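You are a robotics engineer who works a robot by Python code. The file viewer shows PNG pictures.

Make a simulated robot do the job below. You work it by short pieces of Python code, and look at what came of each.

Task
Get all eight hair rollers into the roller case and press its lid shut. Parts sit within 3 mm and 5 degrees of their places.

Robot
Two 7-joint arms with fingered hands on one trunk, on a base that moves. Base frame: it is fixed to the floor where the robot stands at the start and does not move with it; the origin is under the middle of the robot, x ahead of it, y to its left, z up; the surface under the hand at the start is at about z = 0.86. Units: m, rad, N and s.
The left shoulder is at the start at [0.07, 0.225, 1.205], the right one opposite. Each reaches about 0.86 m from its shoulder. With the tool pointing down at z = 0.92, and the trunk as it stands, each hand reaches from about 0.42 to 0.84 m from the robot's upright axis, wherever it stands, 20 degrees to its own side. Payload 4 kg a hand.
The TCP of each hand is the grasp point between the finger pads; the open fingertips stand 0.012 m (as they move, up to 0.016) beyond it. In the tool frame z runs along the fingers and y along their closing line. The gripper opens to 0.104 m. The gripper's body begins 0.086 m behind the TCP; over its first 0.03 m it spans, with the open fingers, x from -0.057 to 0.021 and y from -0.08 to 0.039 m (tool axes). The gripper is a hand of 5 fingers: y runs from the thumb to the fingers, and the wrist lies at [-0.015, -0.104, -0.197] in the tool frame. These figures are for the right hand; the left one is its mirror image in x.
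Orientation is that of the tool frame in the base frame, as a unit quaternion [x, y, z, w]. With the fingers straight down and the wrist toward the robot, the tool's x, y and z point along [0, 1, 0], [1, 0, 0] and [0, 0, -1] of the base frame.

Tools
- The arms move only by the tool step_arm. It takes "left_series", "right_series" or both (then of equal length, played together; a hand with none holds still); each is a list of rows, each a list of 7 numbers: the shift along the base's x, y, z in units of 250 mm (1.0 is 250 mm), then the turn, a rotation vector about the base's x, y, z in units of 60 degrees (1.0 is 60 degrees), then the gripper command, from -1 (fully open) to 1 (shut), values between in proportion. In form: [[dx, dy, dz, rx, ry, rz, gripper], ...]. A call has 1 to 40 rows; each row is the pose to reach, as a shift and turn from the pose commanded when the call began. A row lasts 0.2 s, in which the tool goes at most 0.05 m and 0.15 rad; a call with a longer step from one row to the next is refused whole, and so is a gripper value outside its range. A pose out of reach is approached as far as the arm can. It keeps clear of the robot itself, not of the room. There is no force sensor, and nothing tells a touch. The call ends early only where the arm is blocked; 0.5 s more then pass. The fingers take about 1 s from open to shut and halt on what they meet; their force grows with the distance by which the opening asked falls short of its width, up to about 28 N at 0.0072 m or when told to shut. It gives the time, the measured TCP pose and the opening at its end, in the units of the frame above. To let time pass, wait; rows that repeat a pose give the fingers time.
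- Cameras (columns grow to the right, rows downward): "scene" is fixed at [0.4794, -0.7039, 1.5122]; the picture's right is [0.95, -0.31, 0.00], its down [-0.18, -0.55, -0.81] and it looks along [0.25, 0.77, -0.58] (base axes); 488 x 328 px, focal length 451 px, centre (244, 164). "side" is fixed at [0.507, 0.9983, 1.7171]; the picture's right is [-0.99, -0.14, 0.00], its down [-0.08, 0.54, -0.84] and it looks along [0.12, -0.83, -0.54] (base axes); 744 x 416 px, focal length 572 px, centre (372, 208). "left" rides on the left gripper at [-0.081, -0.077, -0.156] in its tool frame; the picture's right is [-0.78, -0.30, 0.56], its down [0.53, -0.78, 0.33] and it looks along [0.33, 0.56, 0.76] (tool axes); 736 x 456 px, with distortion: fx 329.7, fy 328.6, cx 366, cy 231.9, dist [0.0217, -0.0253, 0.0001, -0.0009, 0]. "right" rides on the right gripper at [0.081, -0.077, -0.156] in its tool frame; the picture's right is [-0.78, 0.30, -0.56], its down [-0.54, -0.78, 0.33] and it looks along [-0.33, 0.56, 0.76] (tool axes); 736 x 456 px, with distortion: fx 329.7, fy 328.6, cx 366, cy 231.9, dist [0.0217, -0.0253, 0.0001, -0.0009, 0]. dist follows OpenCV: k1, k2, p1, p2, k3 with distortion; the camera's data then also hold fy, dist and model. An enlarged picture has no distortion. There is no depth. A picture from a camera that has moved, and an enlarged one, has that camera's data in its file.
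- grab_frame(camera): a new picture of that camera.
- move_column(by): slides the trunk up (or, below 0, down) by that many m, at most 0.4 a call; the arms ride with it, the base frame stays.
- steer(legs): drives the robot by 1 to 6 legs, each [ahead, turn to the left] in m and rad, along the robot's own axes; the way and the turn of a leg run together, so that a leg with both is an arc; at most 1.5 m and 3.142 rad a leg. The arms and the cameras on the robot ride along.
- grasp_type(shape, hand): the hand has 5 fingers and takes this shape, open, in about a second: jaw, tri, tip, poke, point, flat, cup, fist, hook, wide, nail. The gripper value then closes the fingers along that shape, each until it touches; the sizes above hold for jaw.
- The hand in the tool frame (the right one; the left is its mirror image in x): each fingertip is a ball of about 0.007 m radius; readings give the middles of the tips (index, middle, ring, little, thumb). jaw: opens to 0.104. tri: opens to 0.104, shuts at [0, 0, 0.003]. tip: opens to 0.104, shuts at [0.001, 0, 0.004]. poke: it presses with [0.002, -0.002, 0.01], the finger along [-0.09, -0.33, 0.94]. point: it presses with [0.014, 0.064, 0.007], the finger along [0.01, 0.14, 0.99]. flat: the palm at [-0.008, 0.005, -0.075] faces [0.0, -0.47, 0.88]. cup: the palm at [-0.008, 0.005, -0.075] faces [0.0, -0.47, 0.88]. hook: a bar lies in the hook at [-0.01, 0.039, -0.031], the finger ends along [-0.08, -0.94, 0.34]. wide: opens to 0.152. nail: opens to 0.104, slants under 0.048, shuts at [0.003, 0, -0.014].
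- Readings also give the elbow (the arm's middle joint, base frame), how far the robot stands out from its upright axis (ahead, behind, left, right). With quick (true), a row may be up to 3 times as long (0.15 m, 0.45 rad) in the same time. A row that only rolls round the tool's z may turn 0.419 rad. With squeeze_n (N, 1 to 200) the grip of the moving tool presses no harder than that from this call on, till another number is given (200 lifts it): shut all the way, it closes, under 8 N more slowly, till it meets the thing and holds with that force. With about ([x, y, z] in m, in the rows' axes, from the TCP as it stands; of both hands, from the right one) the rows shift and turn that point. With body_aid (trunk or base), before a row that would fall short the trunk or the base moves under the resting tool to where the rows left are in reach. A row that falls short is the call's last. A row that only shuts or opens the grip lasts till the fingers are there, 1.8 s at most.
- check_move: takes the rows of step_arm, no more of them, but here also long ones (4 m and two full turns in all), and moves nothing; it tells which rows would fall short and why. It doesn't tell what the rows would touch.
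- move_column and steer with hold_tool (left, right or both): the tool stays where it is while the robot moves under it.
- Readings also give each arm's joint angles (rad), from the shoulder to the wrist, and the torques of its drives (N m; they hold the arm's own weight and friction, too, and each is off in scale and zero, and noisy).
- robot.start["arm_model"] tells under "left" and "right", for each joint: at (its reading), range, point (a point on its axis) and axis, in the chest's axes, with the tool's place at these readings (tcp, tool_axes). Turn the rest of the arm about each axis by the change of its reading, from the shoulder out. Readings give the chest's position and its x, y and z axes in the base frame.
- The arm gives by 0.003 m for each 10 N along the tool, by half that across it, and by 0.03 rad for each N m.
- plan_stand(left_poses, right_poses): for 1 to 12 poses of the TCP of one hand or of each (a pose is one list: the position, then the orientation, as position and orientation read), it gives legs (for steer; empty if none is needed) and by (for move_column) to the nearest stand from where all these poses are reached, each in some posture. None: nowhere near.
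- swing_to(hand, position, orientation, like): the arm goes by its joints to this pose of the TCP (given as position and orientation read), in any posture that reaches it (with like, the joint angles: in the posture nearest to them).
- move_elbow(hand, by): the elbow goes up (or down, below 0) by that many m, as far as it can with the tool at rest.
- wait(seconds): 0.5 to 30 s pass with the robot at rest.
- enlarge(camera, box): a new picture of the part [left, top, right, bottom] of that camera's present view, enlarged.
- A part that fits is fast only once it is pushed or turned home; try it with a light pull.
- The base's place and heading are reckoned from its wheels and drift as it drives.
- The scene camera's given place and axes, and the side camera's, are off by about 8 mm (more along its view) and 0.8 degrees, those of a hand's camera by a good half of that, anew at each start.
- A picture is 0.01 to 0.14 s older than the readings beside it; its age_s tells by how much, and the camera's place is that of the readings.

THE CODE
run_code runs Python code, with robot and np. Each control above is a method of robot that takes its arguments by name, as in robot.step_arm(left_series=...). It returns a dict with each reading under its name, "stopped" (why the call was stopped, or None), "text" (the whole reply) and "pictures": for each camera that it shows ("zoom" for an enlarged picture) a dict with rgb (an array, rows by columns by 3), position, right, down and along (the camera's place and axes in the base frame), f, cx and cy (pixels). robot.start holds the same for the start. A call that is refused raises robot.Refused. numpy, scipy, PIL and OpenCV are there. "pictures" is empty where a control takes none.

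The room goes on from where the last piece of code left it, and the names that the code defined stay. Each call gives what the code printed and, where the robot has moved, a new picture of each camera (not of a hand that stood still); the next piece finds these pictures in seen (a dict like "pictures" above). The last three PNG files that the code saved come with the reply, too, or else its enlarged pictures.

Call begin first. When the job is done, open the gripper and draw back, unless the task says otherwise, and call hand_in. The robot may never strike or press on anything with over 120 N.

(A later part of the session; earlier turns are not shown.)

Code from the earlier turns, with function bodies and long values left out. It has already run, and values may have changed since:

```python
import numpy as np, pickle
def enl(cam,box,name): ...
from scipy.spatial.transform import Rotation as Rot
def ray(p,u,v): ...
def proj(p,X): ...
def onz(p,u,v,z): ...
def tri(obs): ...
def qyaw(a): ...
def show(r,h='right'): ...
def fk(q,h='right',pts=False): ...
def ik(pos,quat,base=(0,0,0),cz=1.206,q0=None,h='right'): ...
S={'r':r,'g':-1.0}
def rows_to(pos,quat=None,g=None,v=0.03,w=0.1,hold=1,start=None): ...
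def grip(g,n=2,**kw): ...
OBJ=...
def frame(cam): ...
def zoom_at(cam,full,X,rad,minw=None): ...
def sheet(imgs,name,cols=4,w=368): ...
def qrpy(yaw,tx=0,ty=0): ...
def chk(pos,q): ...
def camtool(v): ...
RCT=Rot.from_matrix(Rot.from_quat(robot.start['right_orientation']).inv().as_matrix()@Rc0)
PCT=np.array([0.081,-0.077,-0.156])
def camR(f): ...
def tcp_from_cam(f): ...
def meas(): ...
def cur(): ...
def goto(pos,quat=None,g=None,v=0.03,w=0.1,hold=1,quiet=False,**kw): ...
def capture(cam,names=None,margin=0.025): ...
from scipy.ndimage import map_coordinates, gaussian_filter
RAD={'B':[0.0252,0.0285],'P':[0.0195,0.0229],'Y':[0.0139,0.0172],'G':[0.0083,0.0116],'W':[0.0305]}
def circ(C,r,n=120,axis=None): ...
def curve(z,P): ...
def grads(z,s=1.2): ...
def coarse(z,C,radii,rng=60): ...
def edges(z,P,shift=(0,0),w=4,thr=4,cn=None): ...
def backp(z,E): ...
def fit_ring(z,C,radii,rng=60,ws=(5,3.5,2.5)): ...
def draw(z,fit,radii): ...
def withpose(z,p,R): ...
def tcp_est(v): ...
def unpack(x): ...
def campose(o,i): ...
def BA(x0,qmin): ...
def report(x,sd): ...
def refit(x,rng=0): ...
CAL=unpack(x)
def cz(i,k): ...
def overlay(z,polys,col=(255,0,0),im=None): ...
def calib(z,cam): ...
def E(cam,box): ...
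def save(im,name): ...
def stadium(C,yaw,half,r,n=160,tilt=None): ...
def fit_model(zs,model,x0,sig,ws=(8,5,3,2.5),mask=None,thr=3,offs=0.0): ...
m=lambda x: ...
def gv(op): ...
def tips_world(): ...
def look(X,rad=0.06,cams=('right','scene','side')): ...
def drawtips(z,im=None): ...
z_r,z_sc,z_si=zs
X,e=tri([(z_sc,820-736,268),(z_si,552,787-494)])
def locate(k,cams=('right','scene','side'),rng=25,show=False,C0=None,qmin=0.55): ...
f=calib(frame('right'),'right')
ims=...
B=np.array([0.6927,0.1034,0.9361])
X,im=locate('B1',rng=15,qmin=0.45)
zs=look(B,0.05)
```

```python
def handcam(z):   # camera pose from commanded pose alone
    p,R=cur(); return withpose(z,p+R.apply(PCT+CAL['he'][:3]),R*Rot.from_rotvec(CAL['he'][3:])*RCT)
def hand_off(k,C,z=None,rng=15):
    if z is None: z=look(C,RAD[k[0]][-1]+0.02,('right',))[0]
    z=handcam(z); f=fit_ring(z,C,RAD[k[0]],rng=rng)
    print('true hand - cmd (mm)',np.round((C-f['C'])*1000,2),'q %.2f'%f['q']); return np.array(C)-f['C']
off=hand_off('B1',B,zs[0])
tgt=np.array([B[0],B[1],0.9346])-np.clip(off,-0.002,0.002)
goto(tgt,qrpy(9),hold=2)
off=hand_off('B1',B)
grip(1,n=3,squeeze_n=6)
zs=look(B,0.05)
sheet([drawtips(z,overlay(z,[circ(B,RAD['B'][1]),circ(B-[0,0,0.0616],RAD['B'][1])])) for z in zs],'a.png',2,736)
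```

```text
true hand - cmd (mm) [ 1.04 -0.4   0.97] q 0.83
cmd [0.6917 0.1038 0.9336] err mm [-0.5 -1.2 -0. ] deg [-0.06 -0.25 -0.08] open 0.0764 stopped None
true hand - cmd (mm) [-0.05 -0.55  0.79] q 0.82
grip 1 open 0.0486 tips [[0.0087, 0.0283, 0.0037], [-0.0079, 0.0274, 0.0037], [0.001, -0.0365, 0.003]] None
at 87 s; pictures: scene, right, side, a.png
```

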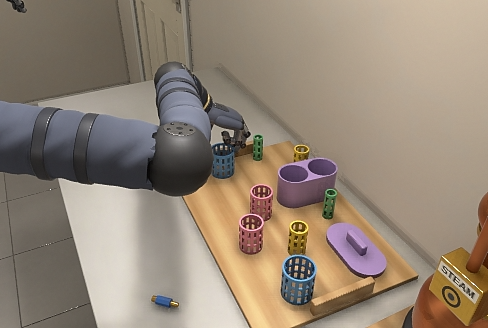

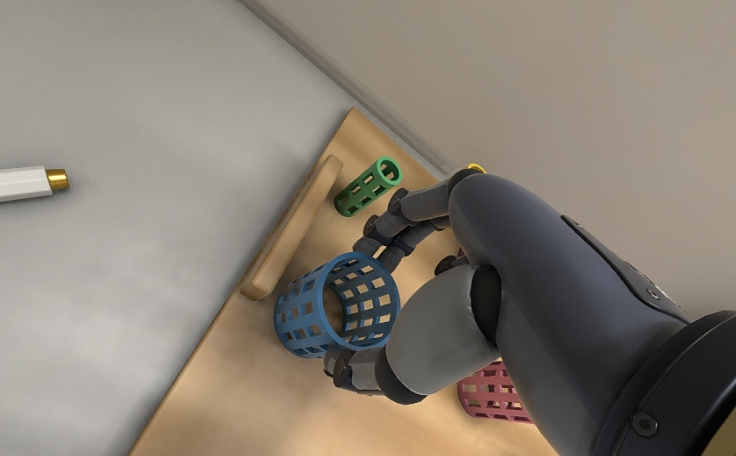

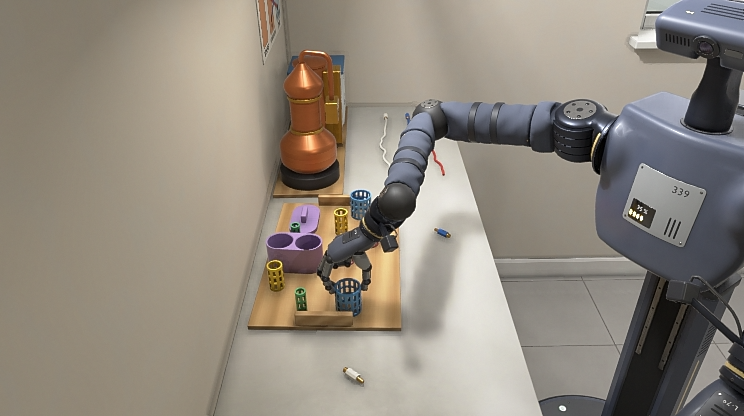

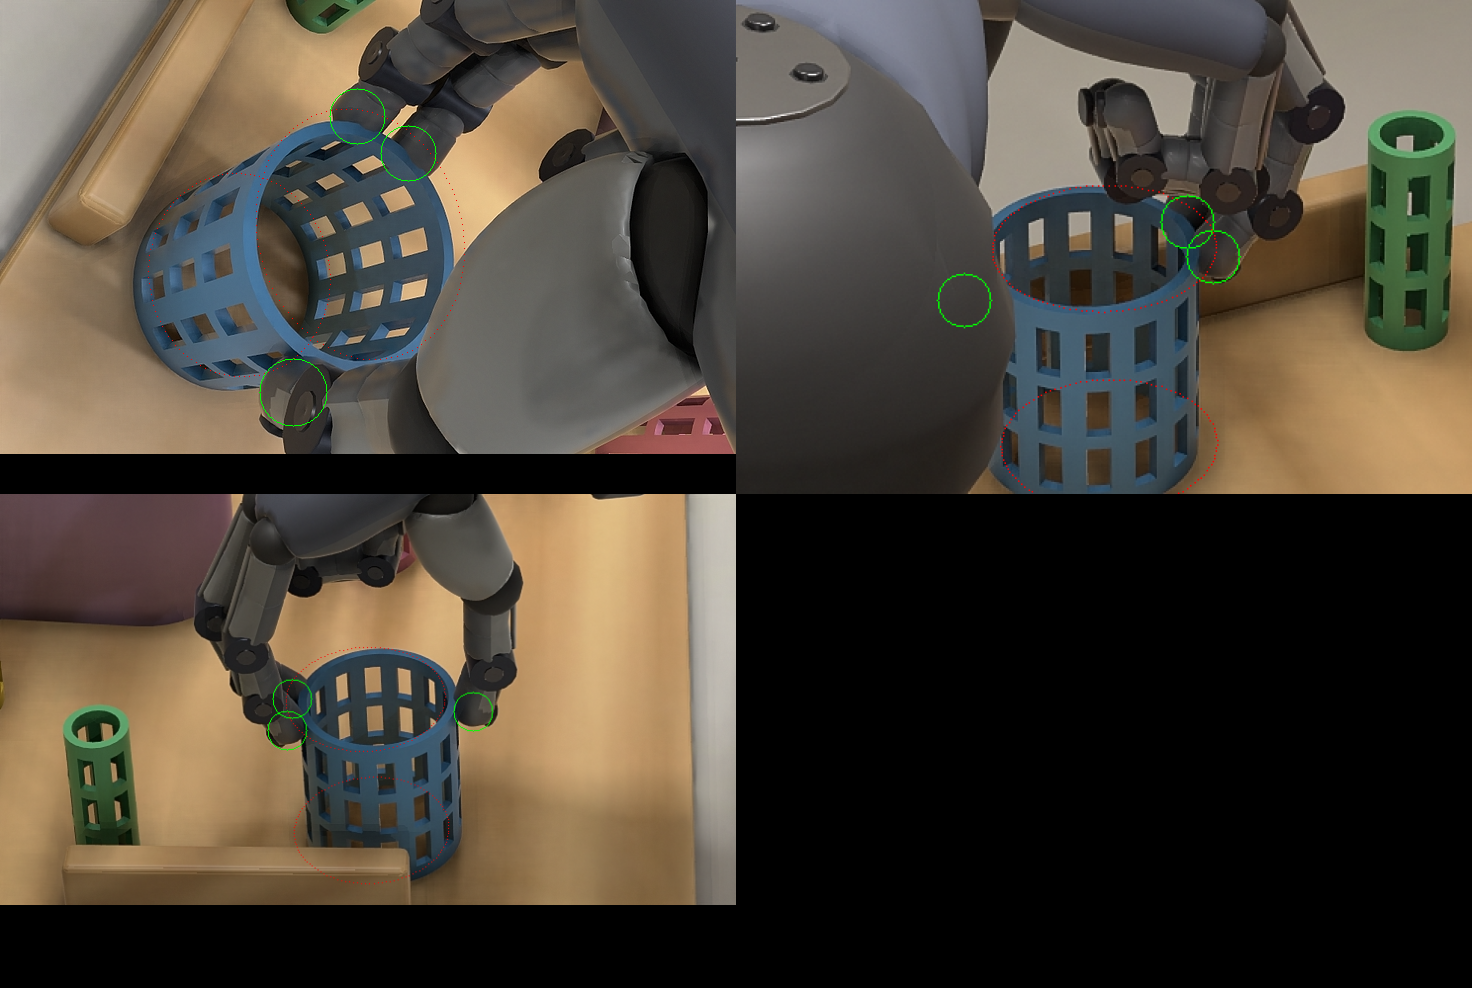

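```python
HR=0.0616
def roller_model(c):
    def m(x):
        R=Rot.from_rotvec([x[3],x[4],0]); C=x[:3]; Cb=C+R.apply([0,0,-HR])
        return [circ(C,RAD[c][0],axis=x[3:5]),circ(C,RAD[c][1],axis=x[3:5]),circ(Cb,RAD[c][1]-0.0001,axis=x[3:5])]
    def mask(z,x):
        Ps=m(x); Cb=Ps[2].mean(0); d=(z['position']-Cb)[:2]; d/=np.linalg.norm(d)
        return [np.ones(120,bool),np.ones(120,bool),((Ps[2]-Cb)[:,:2]@d)>0.15*RAD[c][1]]
    return m,mask
def roller_pose(c,C0,t0=(0,0),cams=('right','scene','side'),zs=None,name='a.png',rng=18):
    C0=np.array(C0,float)
    if zs is None: zs=look(C0-[0,0,0.03],0.058,cams)
    m,mask=roller_model(c); out={}
    fx=[z for z in zs if z['cam']!='right']; hz=[handcam(z) for z in zs if z['cam']=='right']
    # hand camera alone: pose relative to the commanded hand
    ims=[]
    if hz:
        f=fit_ring(hz[0],C0,RAD[c],rng=rng*2)
        xh,q=fit_model(hz,m,np.r_[f['C'],t0],[.003,.003,.003,.1,.1],ws=(12,8,5,3,2.5),mask=mask)
        p,R=cur(); out['hand']=xh
        print('hand cam: top',xh[:3],'tilt deg',np.degrees(xh[3:]).round(2),q,'in tool mm',(R.inv().apply(xh[:3]-p)*1000).round(1))
        C0=xh[:3]; t0=xh[3:]; ims.append(overlay(hz[0],m(xh)))
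    if fx:
        xf,q=fit_model(fx,m,np.r_[C0,t0],[.003,.003,.003,.1,.1],ws=(5,4,3,2.5,2),mask=mask); out['fix']=xf
        Cb=xf[:3]+Rot.from_rotvec([xf[3],xf[4],0]).apply([0,0,-HR]); out['bot']=Cb
        print('fixed   : top',xf[:3],'tilt deg',np.degrees(xf[3:]).round(2),q,'bottom',Cb)
        ims+=[overlay(z,m(xf)) for z in fx]
    sheet(ims,name,2,736); out['zs']=zs
    return out
p,R=cur(); goto([p[0],p[1],1.02],None,v=0.012,hold=3); print(S['r']['right_fingertips'])
p,R=cur(); o=roller_pose('B',p+R.apply([0,-0.0045,-0.0025]))
```

```text
cmd [0.6917 0.1038 1.02  ] err mm [-0.5 -0.1  0.3] deg [-0.06 -0.25 -0.08] open 0.0476 stopped None
[[0.0087, 0.0283, 0.0037], [-0.0078, 0.0262, 0.0035], [-0.0251, -0.005, -0.0664], [-0.037, -0.0061, -0.0706], [-0.0002, -0.0373, 0.0021]]
hand cam: top [0.6876 0.1041 1.0225] tilt deg [1.8  1.11] (246, 0.983739837398374) in tool mm [ 1.  -4.  -2.5]
fixed   : top [0.6874 0.103  1.0229] tilt deg [1.76 0.86] (498, 0.9779116465863453) bottom [0.6865 0.1049 0.9614]
at 90 s; pictures: scene, right, side, a.png
```

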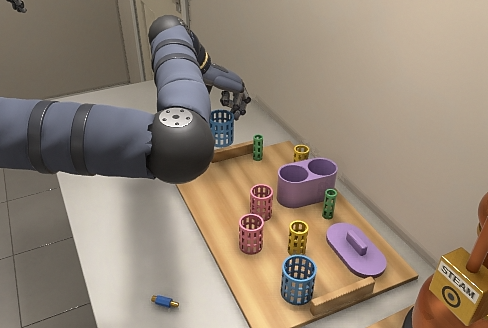

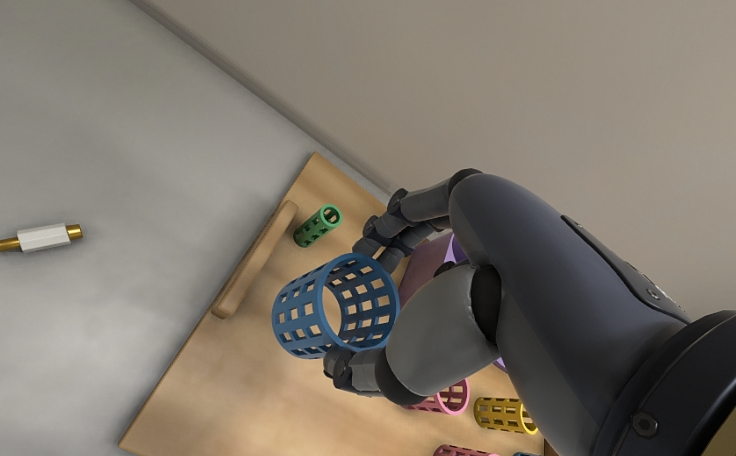

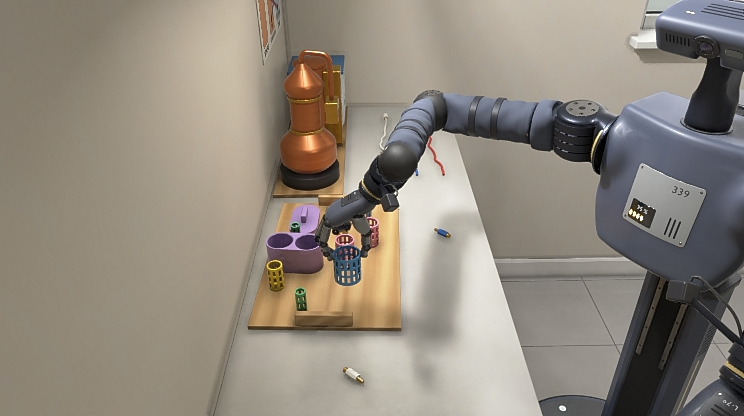

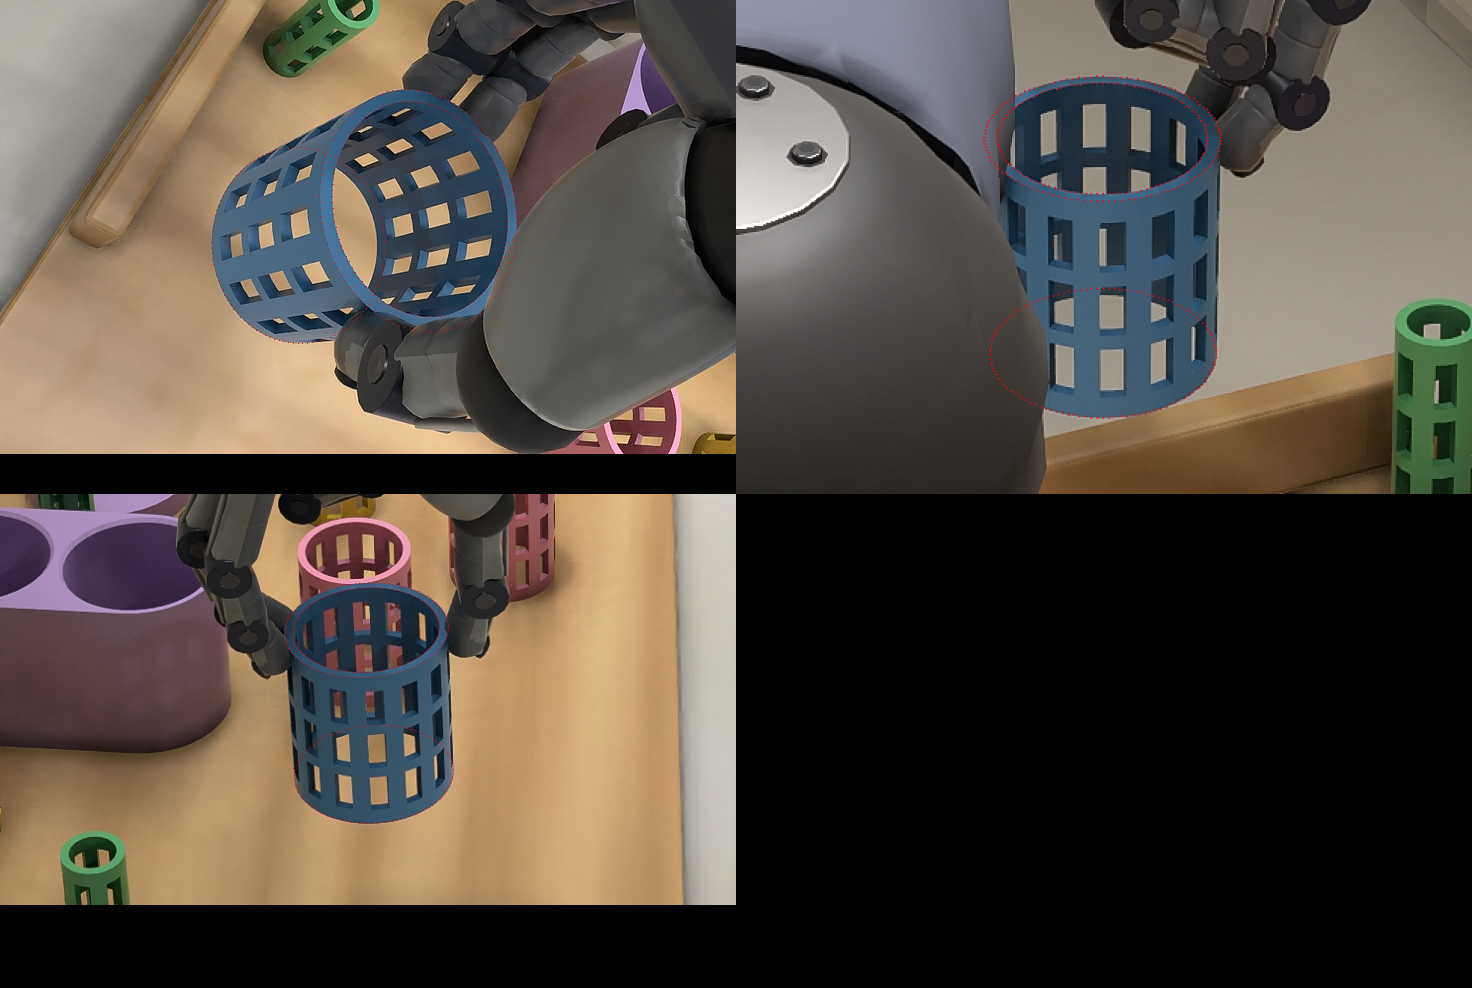

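```python
def hold_update(o,key='fix'):
    x=o[key]; p,R=cur()
    S['held']=(R.inv().apply(x[:3]-p), R.inv().apply(Rot.from_rotvec([x[3],x[4],0]).apply([0,0,1])))
def held_pose(top,yaw=None):
    # TCP pose that puts the held part's top centre at `top`, its axis plumb
    t,a=S['held']; p,R=cur()
    if yaw is not None: R=Rot.from_quat(qrpy(yaw))
    aw=R.apply(a); ax=np.cross(aw,[0,0,1]); R=Rot.from_rotvec(ax/max(np.linalg.norm(ax),1e-9)*np.arcsin(np.linalg.norm(ax)))*R
    return np.array(top)-R.apply(t),R.as_quat()
def held_now():
    t,a=S['held']; p,R=cur(); aw=R.apply(a); return p+R.apply(t),(-aw[1],aw[0])
hold_update(o)
Wc={'W1':np.array([0.8053,-0.0307]),'W2':np.array([0.8700,-0.0276])}
goto(*held_pose([*Wc['W2'],1.025]),v=0.02)
goto(*held_pose([*Wc['W2'],1.012]),v=0.01,hold=3)
o=roller_pose('B',*held_now())
X,_=locate('W1',cams=('scene','side'),rng=10)
```

```text
cmd [ 0.8743 -0.0269  1.0221] err mm [-0.8 -0.4 -0.9] deg [ 0.21 -0.07  0.09] open 0.0476 stopped None
cmd [ 0.8743 -0.0269  1.0091] err mm [-0.7 -1.6  0.2] deg [ 0.3  -0.15  0.01] open 0.0476 stopped None
hand cam: top [ 0.8702 -0.0264  1.0115] tilt deg [0.06 0.31] (256, 0.984375) in tool mm [ 1.1 -3.9 -2.5]
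fixed   : top [ 0.8692 -0.0271  1.0111] tilt deg [0.24 0.16] (534, 0.9887640449438202) bottom [ 0.8691 -0.0268  0.9495]
W1 [ 0.8054 -0.0308  0.9416] | scene d=(0.0,0.0) q1.00 side d=(0.0,-0.1) q1.00
at 95 s; pictures: scene, right, side, a.png
```

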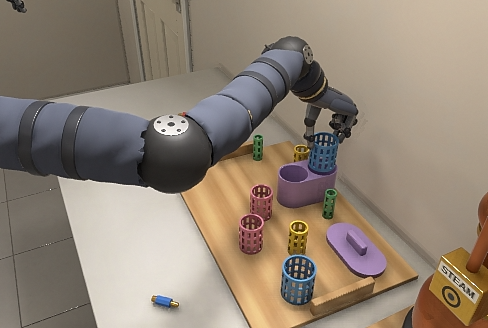

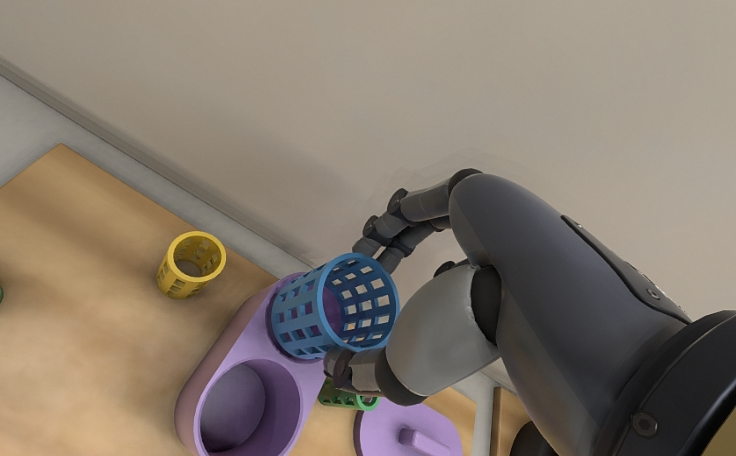

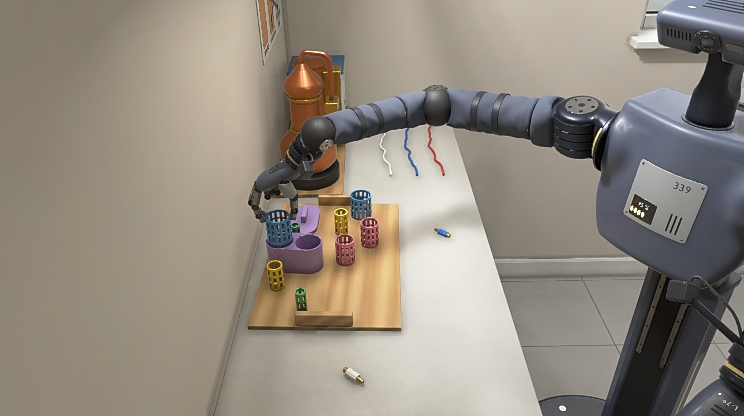

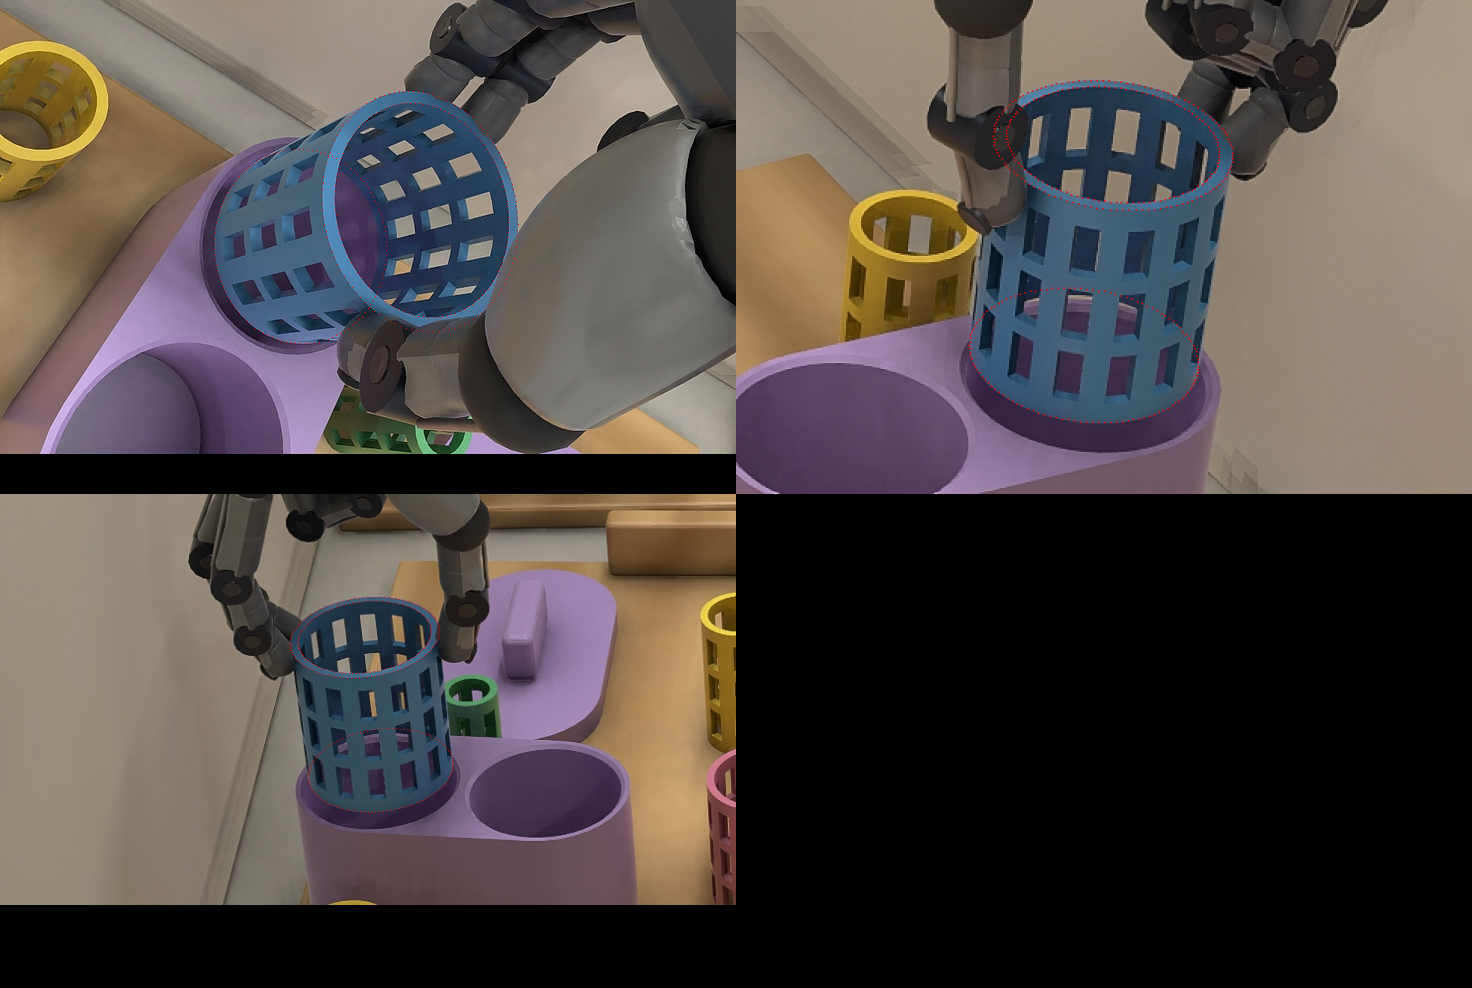

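```python
def top_pose(c,C0,cams=('scene','side'),name='a.png',rng=8):
    zs=look(np.array(C0),0.045,cams); m=lambda x:[circ(x[:3],RAD[c][0],axis=x[3:5]),circ(x[:3],RAD[c][1],axis=x[3:5])]
    fx=[z for z in zs if z['cam']!='right']
    x,q=fit_model(fx,m,np.r_[C0,0,0],[.003,.003,.003,.1,.1],ws=(rng,5,4,3,2.5,2))
    print('top',x[:3],'tilt',np.degrees(x[3:]).round(2),q)
    sheet([overlay(z,m(x)) for z in zs],name,2,736); return x
hold_update(o)
goto(*held_pose([*Wc['W2'],1.008]),v=0.004,hold=1)
goto(*held_pose([*Wc['W2'],0.990]),v=0.004,hold=2)
x_=top_pose('B',held_now()[0])
d=np.r_[Wc['W2'],0.990]-x_[:3]; print(d*1000)
if np.linalg.norm(d)<0.002:
    p,R=cur(); goto(p+d+[0,0,0.9592-0.990],None,v=0.005,hold=2)
    x_=top_pose('B',[*Wc['W2'],0.9592],cams=('right','scene','side'))
```

```text
cmd [ 0.875  -0.0274  1.0061] err mm [0.1 0.3 2.2] deg [-0.14  0.28 -0.08] open 0.0476 stopped None
cmd [ 0.875  -0.0274  0.9881] err mm [-0.3 -0.7  0.5] deg [-0.21  0.19 -0.08] open 0.0476 stopped None
top [ 0.87   -0.0275  0.991 ] tilt [-0.26  0.33] (420, 0.9761904761904762)
[-0.0483 -0.1261 -0.954 ]
cmd [ 0.875  -0.0276  0.9563] err mm [-1.1  0.6  0.6] deg [-0.21  0.19 -0.08] open 0.0476 stopped None
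top [ 0.8695 -0.0262  0.9603] tilt [-0.46  0.3 ] (416, 0.9711538461538461)
at 101 s; pictures: scene, right, side, a.png
```

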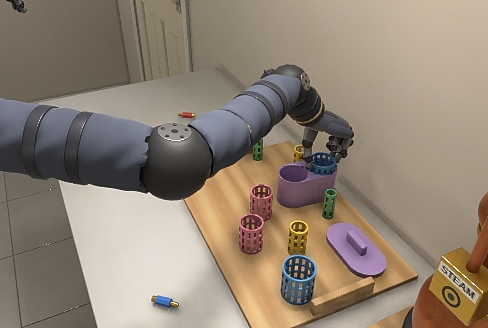

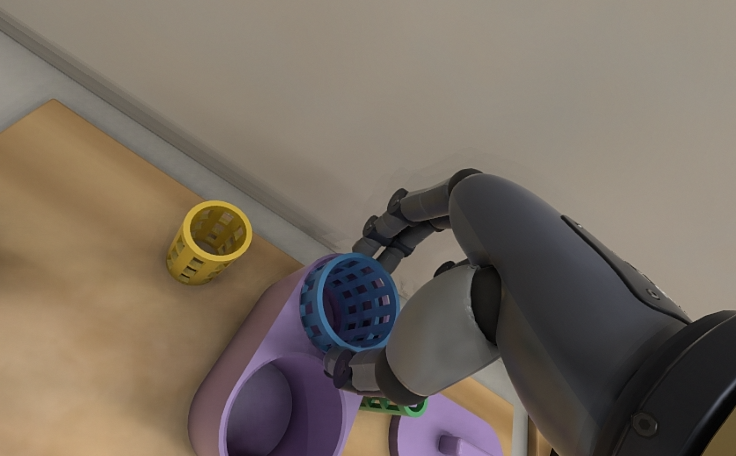

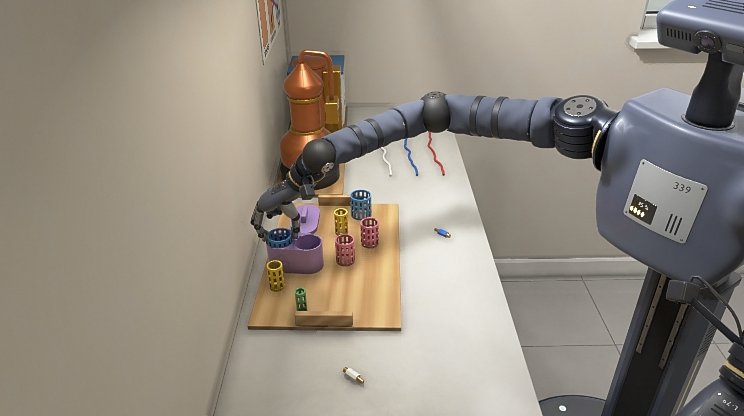

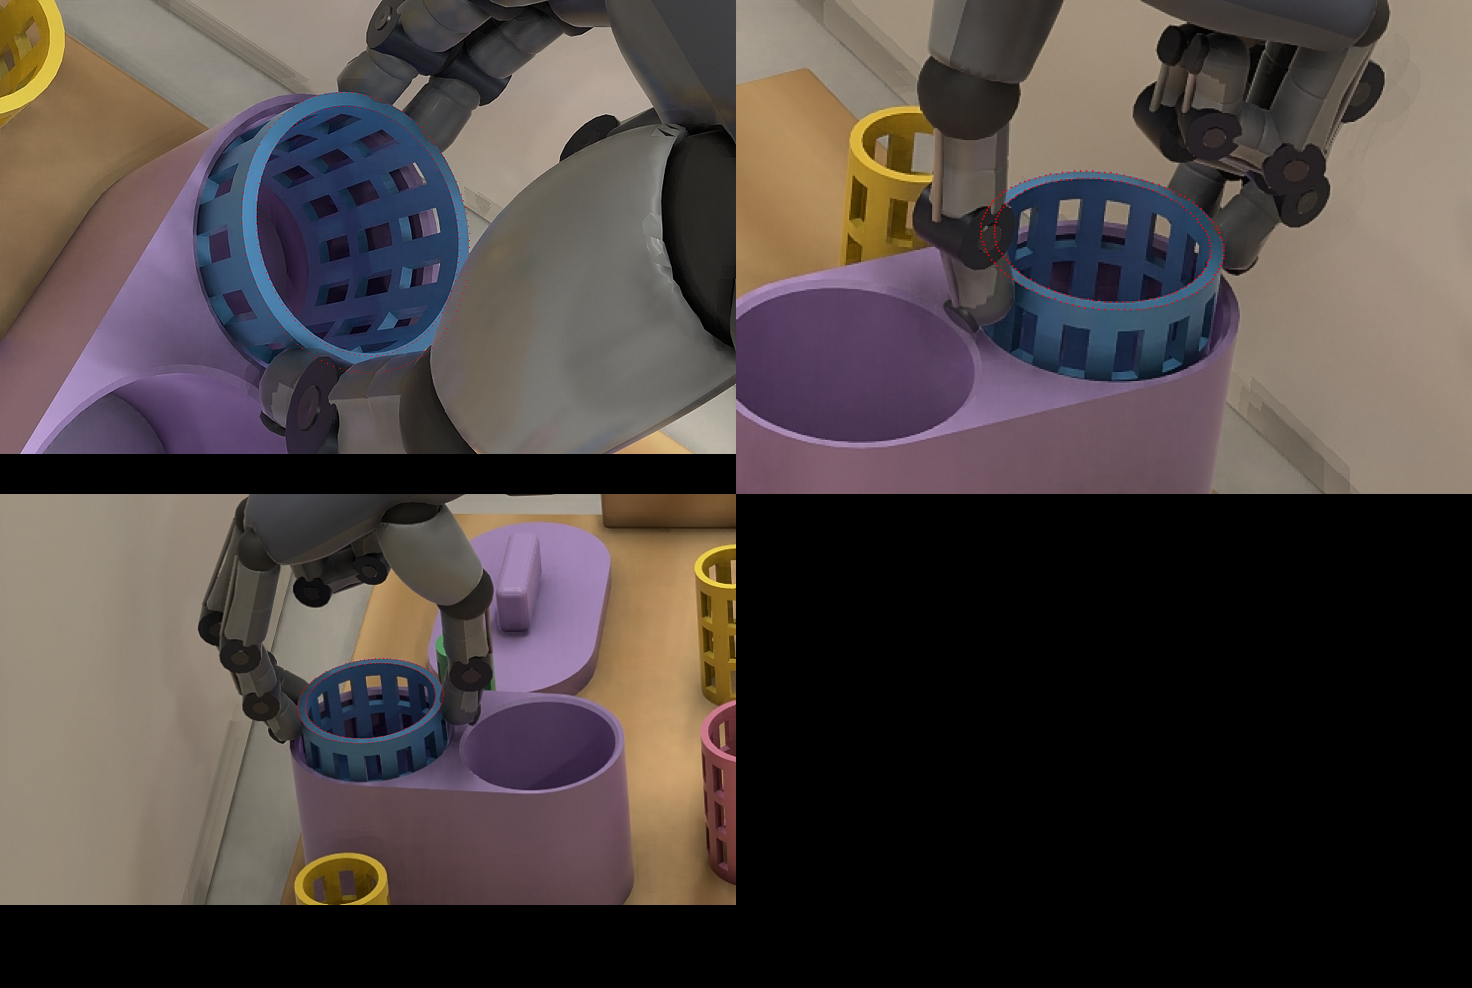

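```python
p,R=cur(); goto(p+[0.0004,-0.0011,-0.0025],None,hold=2)
x_=top_pose('B',[*Wc['W2'],0.958])
def release(op,up=0.06):
    o0=S['r']['right_opening']
    rows=[[0,0,0,0,0,0,gv(o)] for o in np.linspace(o0+0.003,op,4)]+[[0,0,0,0,0,0,gv(op)]]*2
    r=robot.step_arm(right_series=rows); S['r']=r; S['g']=gv(op); print('released',r['right_opening'],np.array(r['right_fingertips'])[[0,1,4]].tolist())
    if up:
        p,R=cur(); goto(p+[0,0,up],None,v=0.015,hold=2)
release(0.066)
x_=top_pose('B',[*Wc['W2'],0.939],cams=('right','scene','side'))
```

```text
cmd [ 0.8754 -0.0287  0.9538] err mm [0.1 0.5 0.4] deg [-0.14  0.28 -0.08] open 0.0476 stopped None
top [ 0.8702 -0.0274  0.9567] tilt [-0.28  0.44] (429, 0.9557109557109557)
released 0.0655 [[0.0086, 0.0406, 0.0041], [-0.008, 0.0399, 0.0036], [0.0, -0.0413, 0.0027]]
cmd [ 0.8754 -0.0287  1.0138] err mm [-1.6  0.7 -0.6] deg [-0.14  0.28 -0.08] open 0.0655 stopped None
top [ 0.8715 -0.028   0.9409] tilt [-1.06  0.  ] (327, 0.8195718654434251)
at 105 s; pictures: scene, right, side, a.png
```

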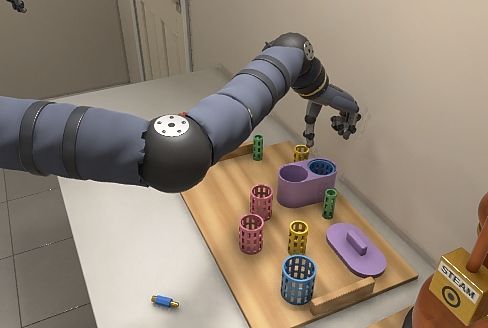

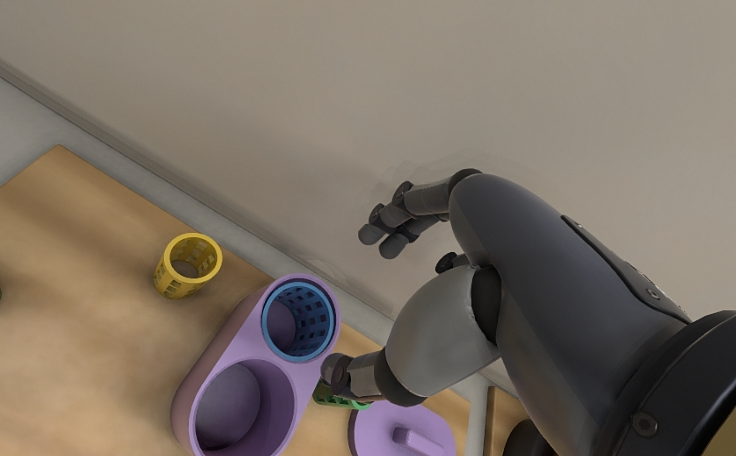

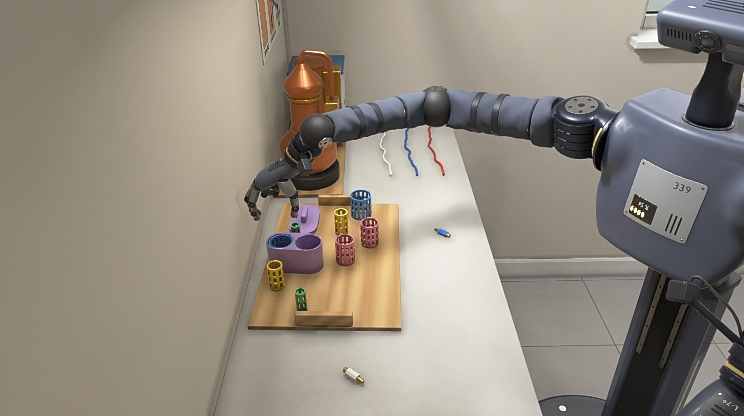

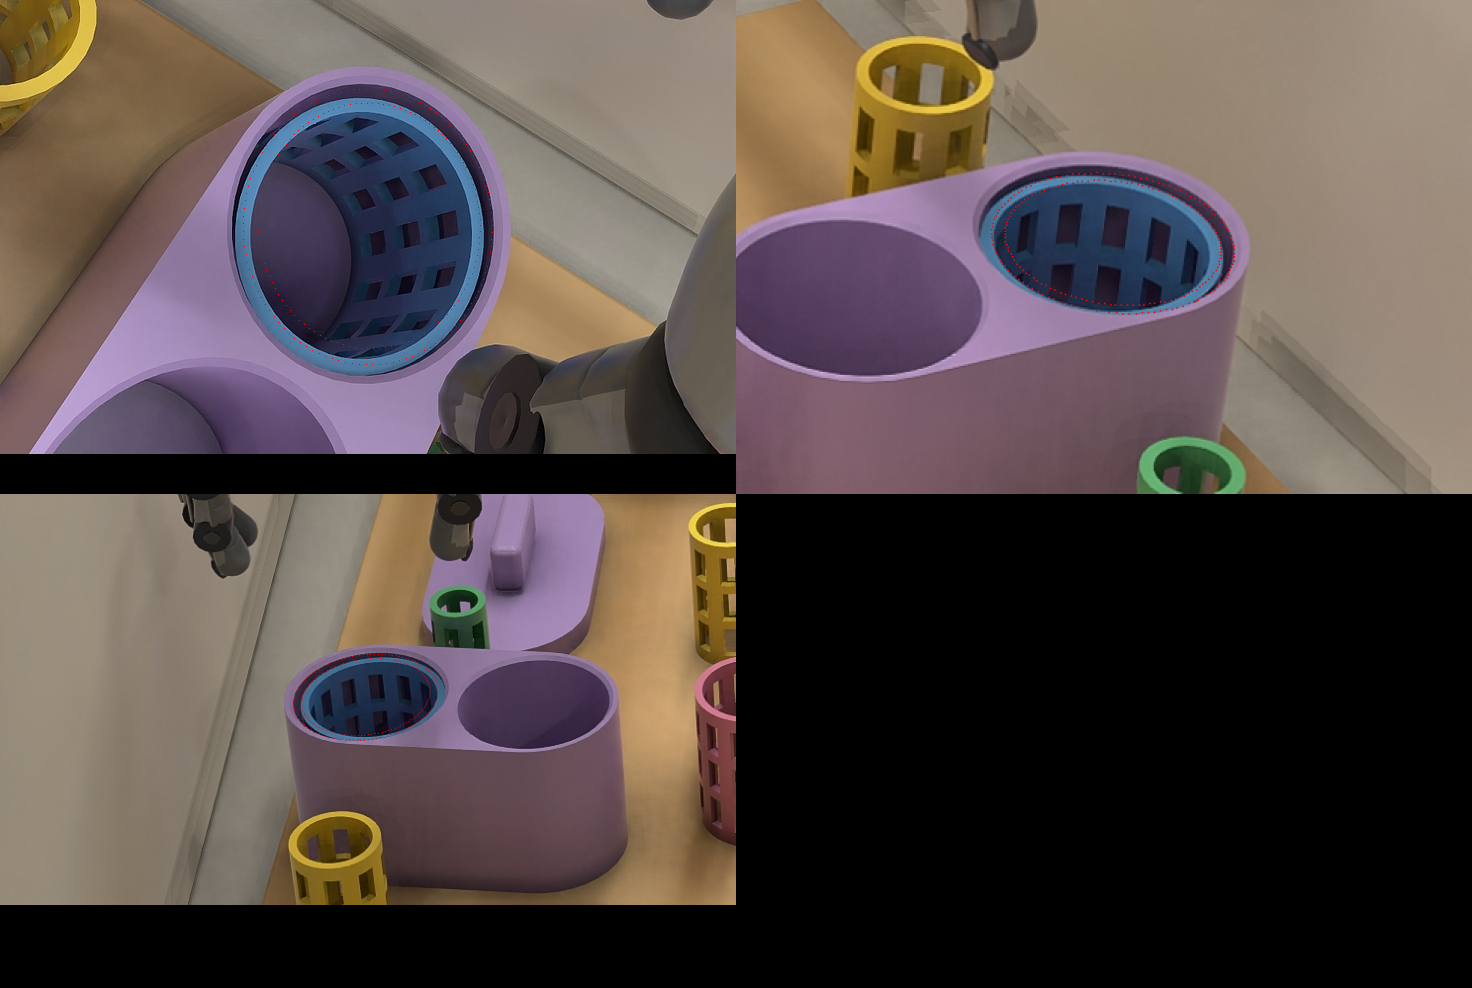

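```python
def chan(rgb,c):
    I=rgb.astype(np.float32); R,G,B=I[...,0],I[...,1],I[...,2]
    return {'B':(G+B)/2-R+0.3*G,'P':R-B*0.5+0.0*G,'Y':(R+G)/2-B+0.2*G,'G':G-(R+B)/2+0.4*G}[c]
def nest_fit(zs,c,C0,rng=0.006,zfix=True):
    Is=[gaussian_filter(chan(z['rgb'],c),1.0) for z in zs]; ri,ro=RAD[c]; e=0.0004
    U=circ([0,0,0],1.0,72)
    def score(C):
        s=0
        for z,I in zip(zs,Is):
            def smp(r): uv=proj(z,C+U*r); return map_coordinates(I,[uv[:,1]-.5,uv[:,0]-.5],order=1,mode='nearest')
            s+=np.mean(np.clip(smp(ri+e)-smp(ri-e),-10,40))+np.mean(np.clip(smp(ro-e)-smp(ro+e),-10,40))
        return s
    g=np.arange(-rng,rng+1e-6,0.0005); C0=np.array(C0,float)
    best=max((score(C0+[a,b,0]),a,b) for a in g for b in g); C=C0+[best[1],best[2],0]
    from scipy.optimize import minimize
    n=2 if zfix else 3
    s=minimize(lambda d:-score(C+np.r_[d,np.zeros(3-n)]*0.001),np.zeros(n),method='Nelder-Mead',options={'initial_simplex':np.r_[np.zeros((1,n)),np.eye(n)*0.4],'xatol':0.01})
    return C+np.r_[s.x,np.zeros(3-n)]*0.001,-s.fun/len(zs)
ZIN=0.9391
def check_well(w,cs,name='a.png'):
    zs=look([*Wc[w],0.94],0.042); fx=[z for z in zs if z['cam']!='right']
    out={}; polys=[]
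    f=[fit_ring(z,np.r_[Wc[w],0.9416],RAD['W'],rng=0,ws=(2.5,2)) for z in fx]
    print(w,'well seen at',[((a['C']-np.r_[Wc[w],0.9416])*1000).round(1).tolist() for a in f],[round(a['q'],2) for a in f])
    for c in cs:
        C,s=nest_fit(fx,c,[*Wc[w],ZIN],zfix=False); out[c]=C; polys+=[circ(C,r) for r in RAD[c]]
        print(' ',c,'off mm',((C[:2]-Wc[w])*1000).round(1),'z %.4f'%C[2],'score %.0f'%s)
    sheet([overlay(z,polys) for z in zs],name,2,736); return out
res2=check_well('W2','B')
```

```text
W2 well seen at [[-0.3, 0.0, 0.1], [-0.6, 1.3, 0.7]] [np.float64(0.78), np.float64(0.8)]
  B off mm [-1.2 -0.3] z 0.9402 score 53
at 105 s; pictures: a.png
```

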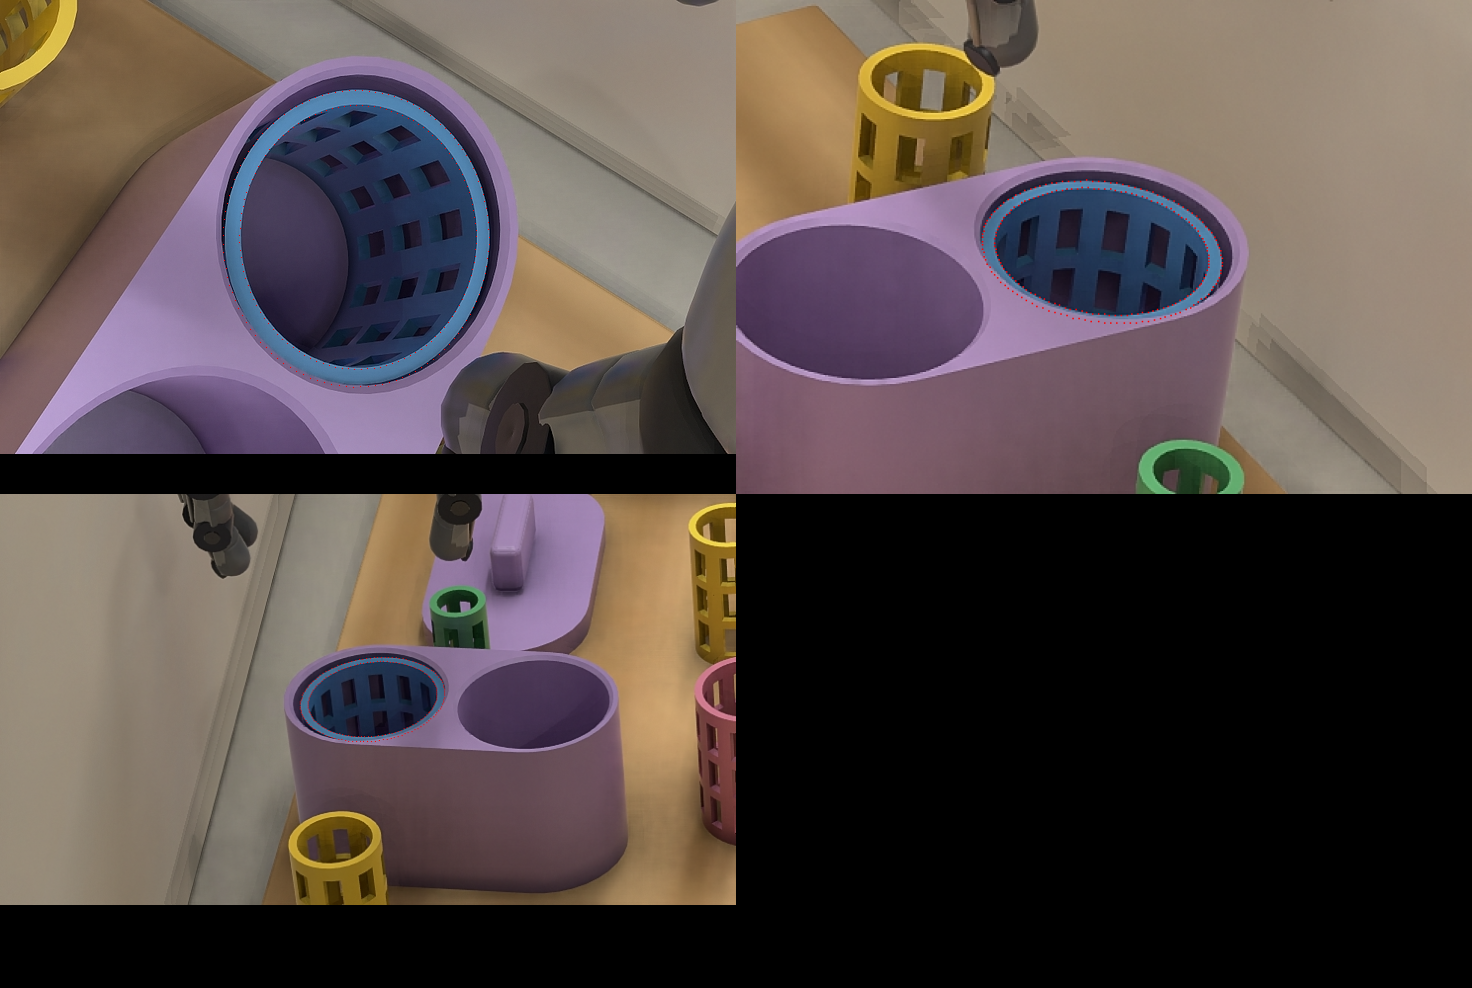

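```python
def approach(k,yaw,op,yoff=0.002,zg=0.9346,transit=1.0):
    B=np.array(OBJ[k][:3]); q=qrpy(yaw); R=Rot.from_quat(q)
    t=np.array([B[0],B[1],zg])+R.apply([0,yoff,0])
    goto([t[0],t[1],transit],q,g=gv(op),v=0.025)
    goto([t[0],t[1],0.958],q,v=0.015,hold=8)
    X,im=locate(k,rng=15,qmin=0.45)
    if X is None or np.linalg.norm(X-B)>0.002:
        sheet(im,'a.png',2,736); raise RuntimeError('not where expected')
    off=hand_off(k,B); off=np.clip(off,-0.002,0.002)
    goto(t-off*[0.7,0.7,0]-[0,0,0.0007],q,v=0.008,hold=2)
    zs=look(B,0.05); off=hand_off(k,B,zs[0]); p,_=cur(); print('hand - wanted (mm)',((p+off-t)*1000).round(1))
    sheet([drawtips(z,overlay(z,[circ(B,RAD[k[0]][1])])) for z in zs],'a.png',2,736)
    return t,p+off-t
t_,e_=approach('B2',5,0.076)
```

```text
cmd [ 0.722  -0.2609  1.    ] err mm [-0.7 -0.2  0.9] deg [ 0.01 -0.16  0.11] open 0.075 stopped None
cmd [ 0.722  -0.2609  0.958 ] err mm [-1.6 -0.7 -0.2] deg [ 0.01 -0.16  0.11] open 0.075 stopped None
B2 [ 0.7198 -0.2615  0.9361] | right d=(-0.6,-1.0) q0.99 scene d=(-0.0,0.0) q0.99 side d=(0.0,0.0) q0.84
true hand - cmd (mm) [-0.28  1.27  0.79] q 0.99
cmd [ 0.7222 -0.2618  0.9339] err mm [-1.2  0.1  0.4] deg [ 0.01 -0.16 -0.06] open 0.075 stopped None
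true hand - cmd (mm) [-0.04  1.86  0.98] q 0.85
hand - wanted (mm) [0.2 1.  0.3]
at 113 s; pictures: scene, right, side, a.png
```

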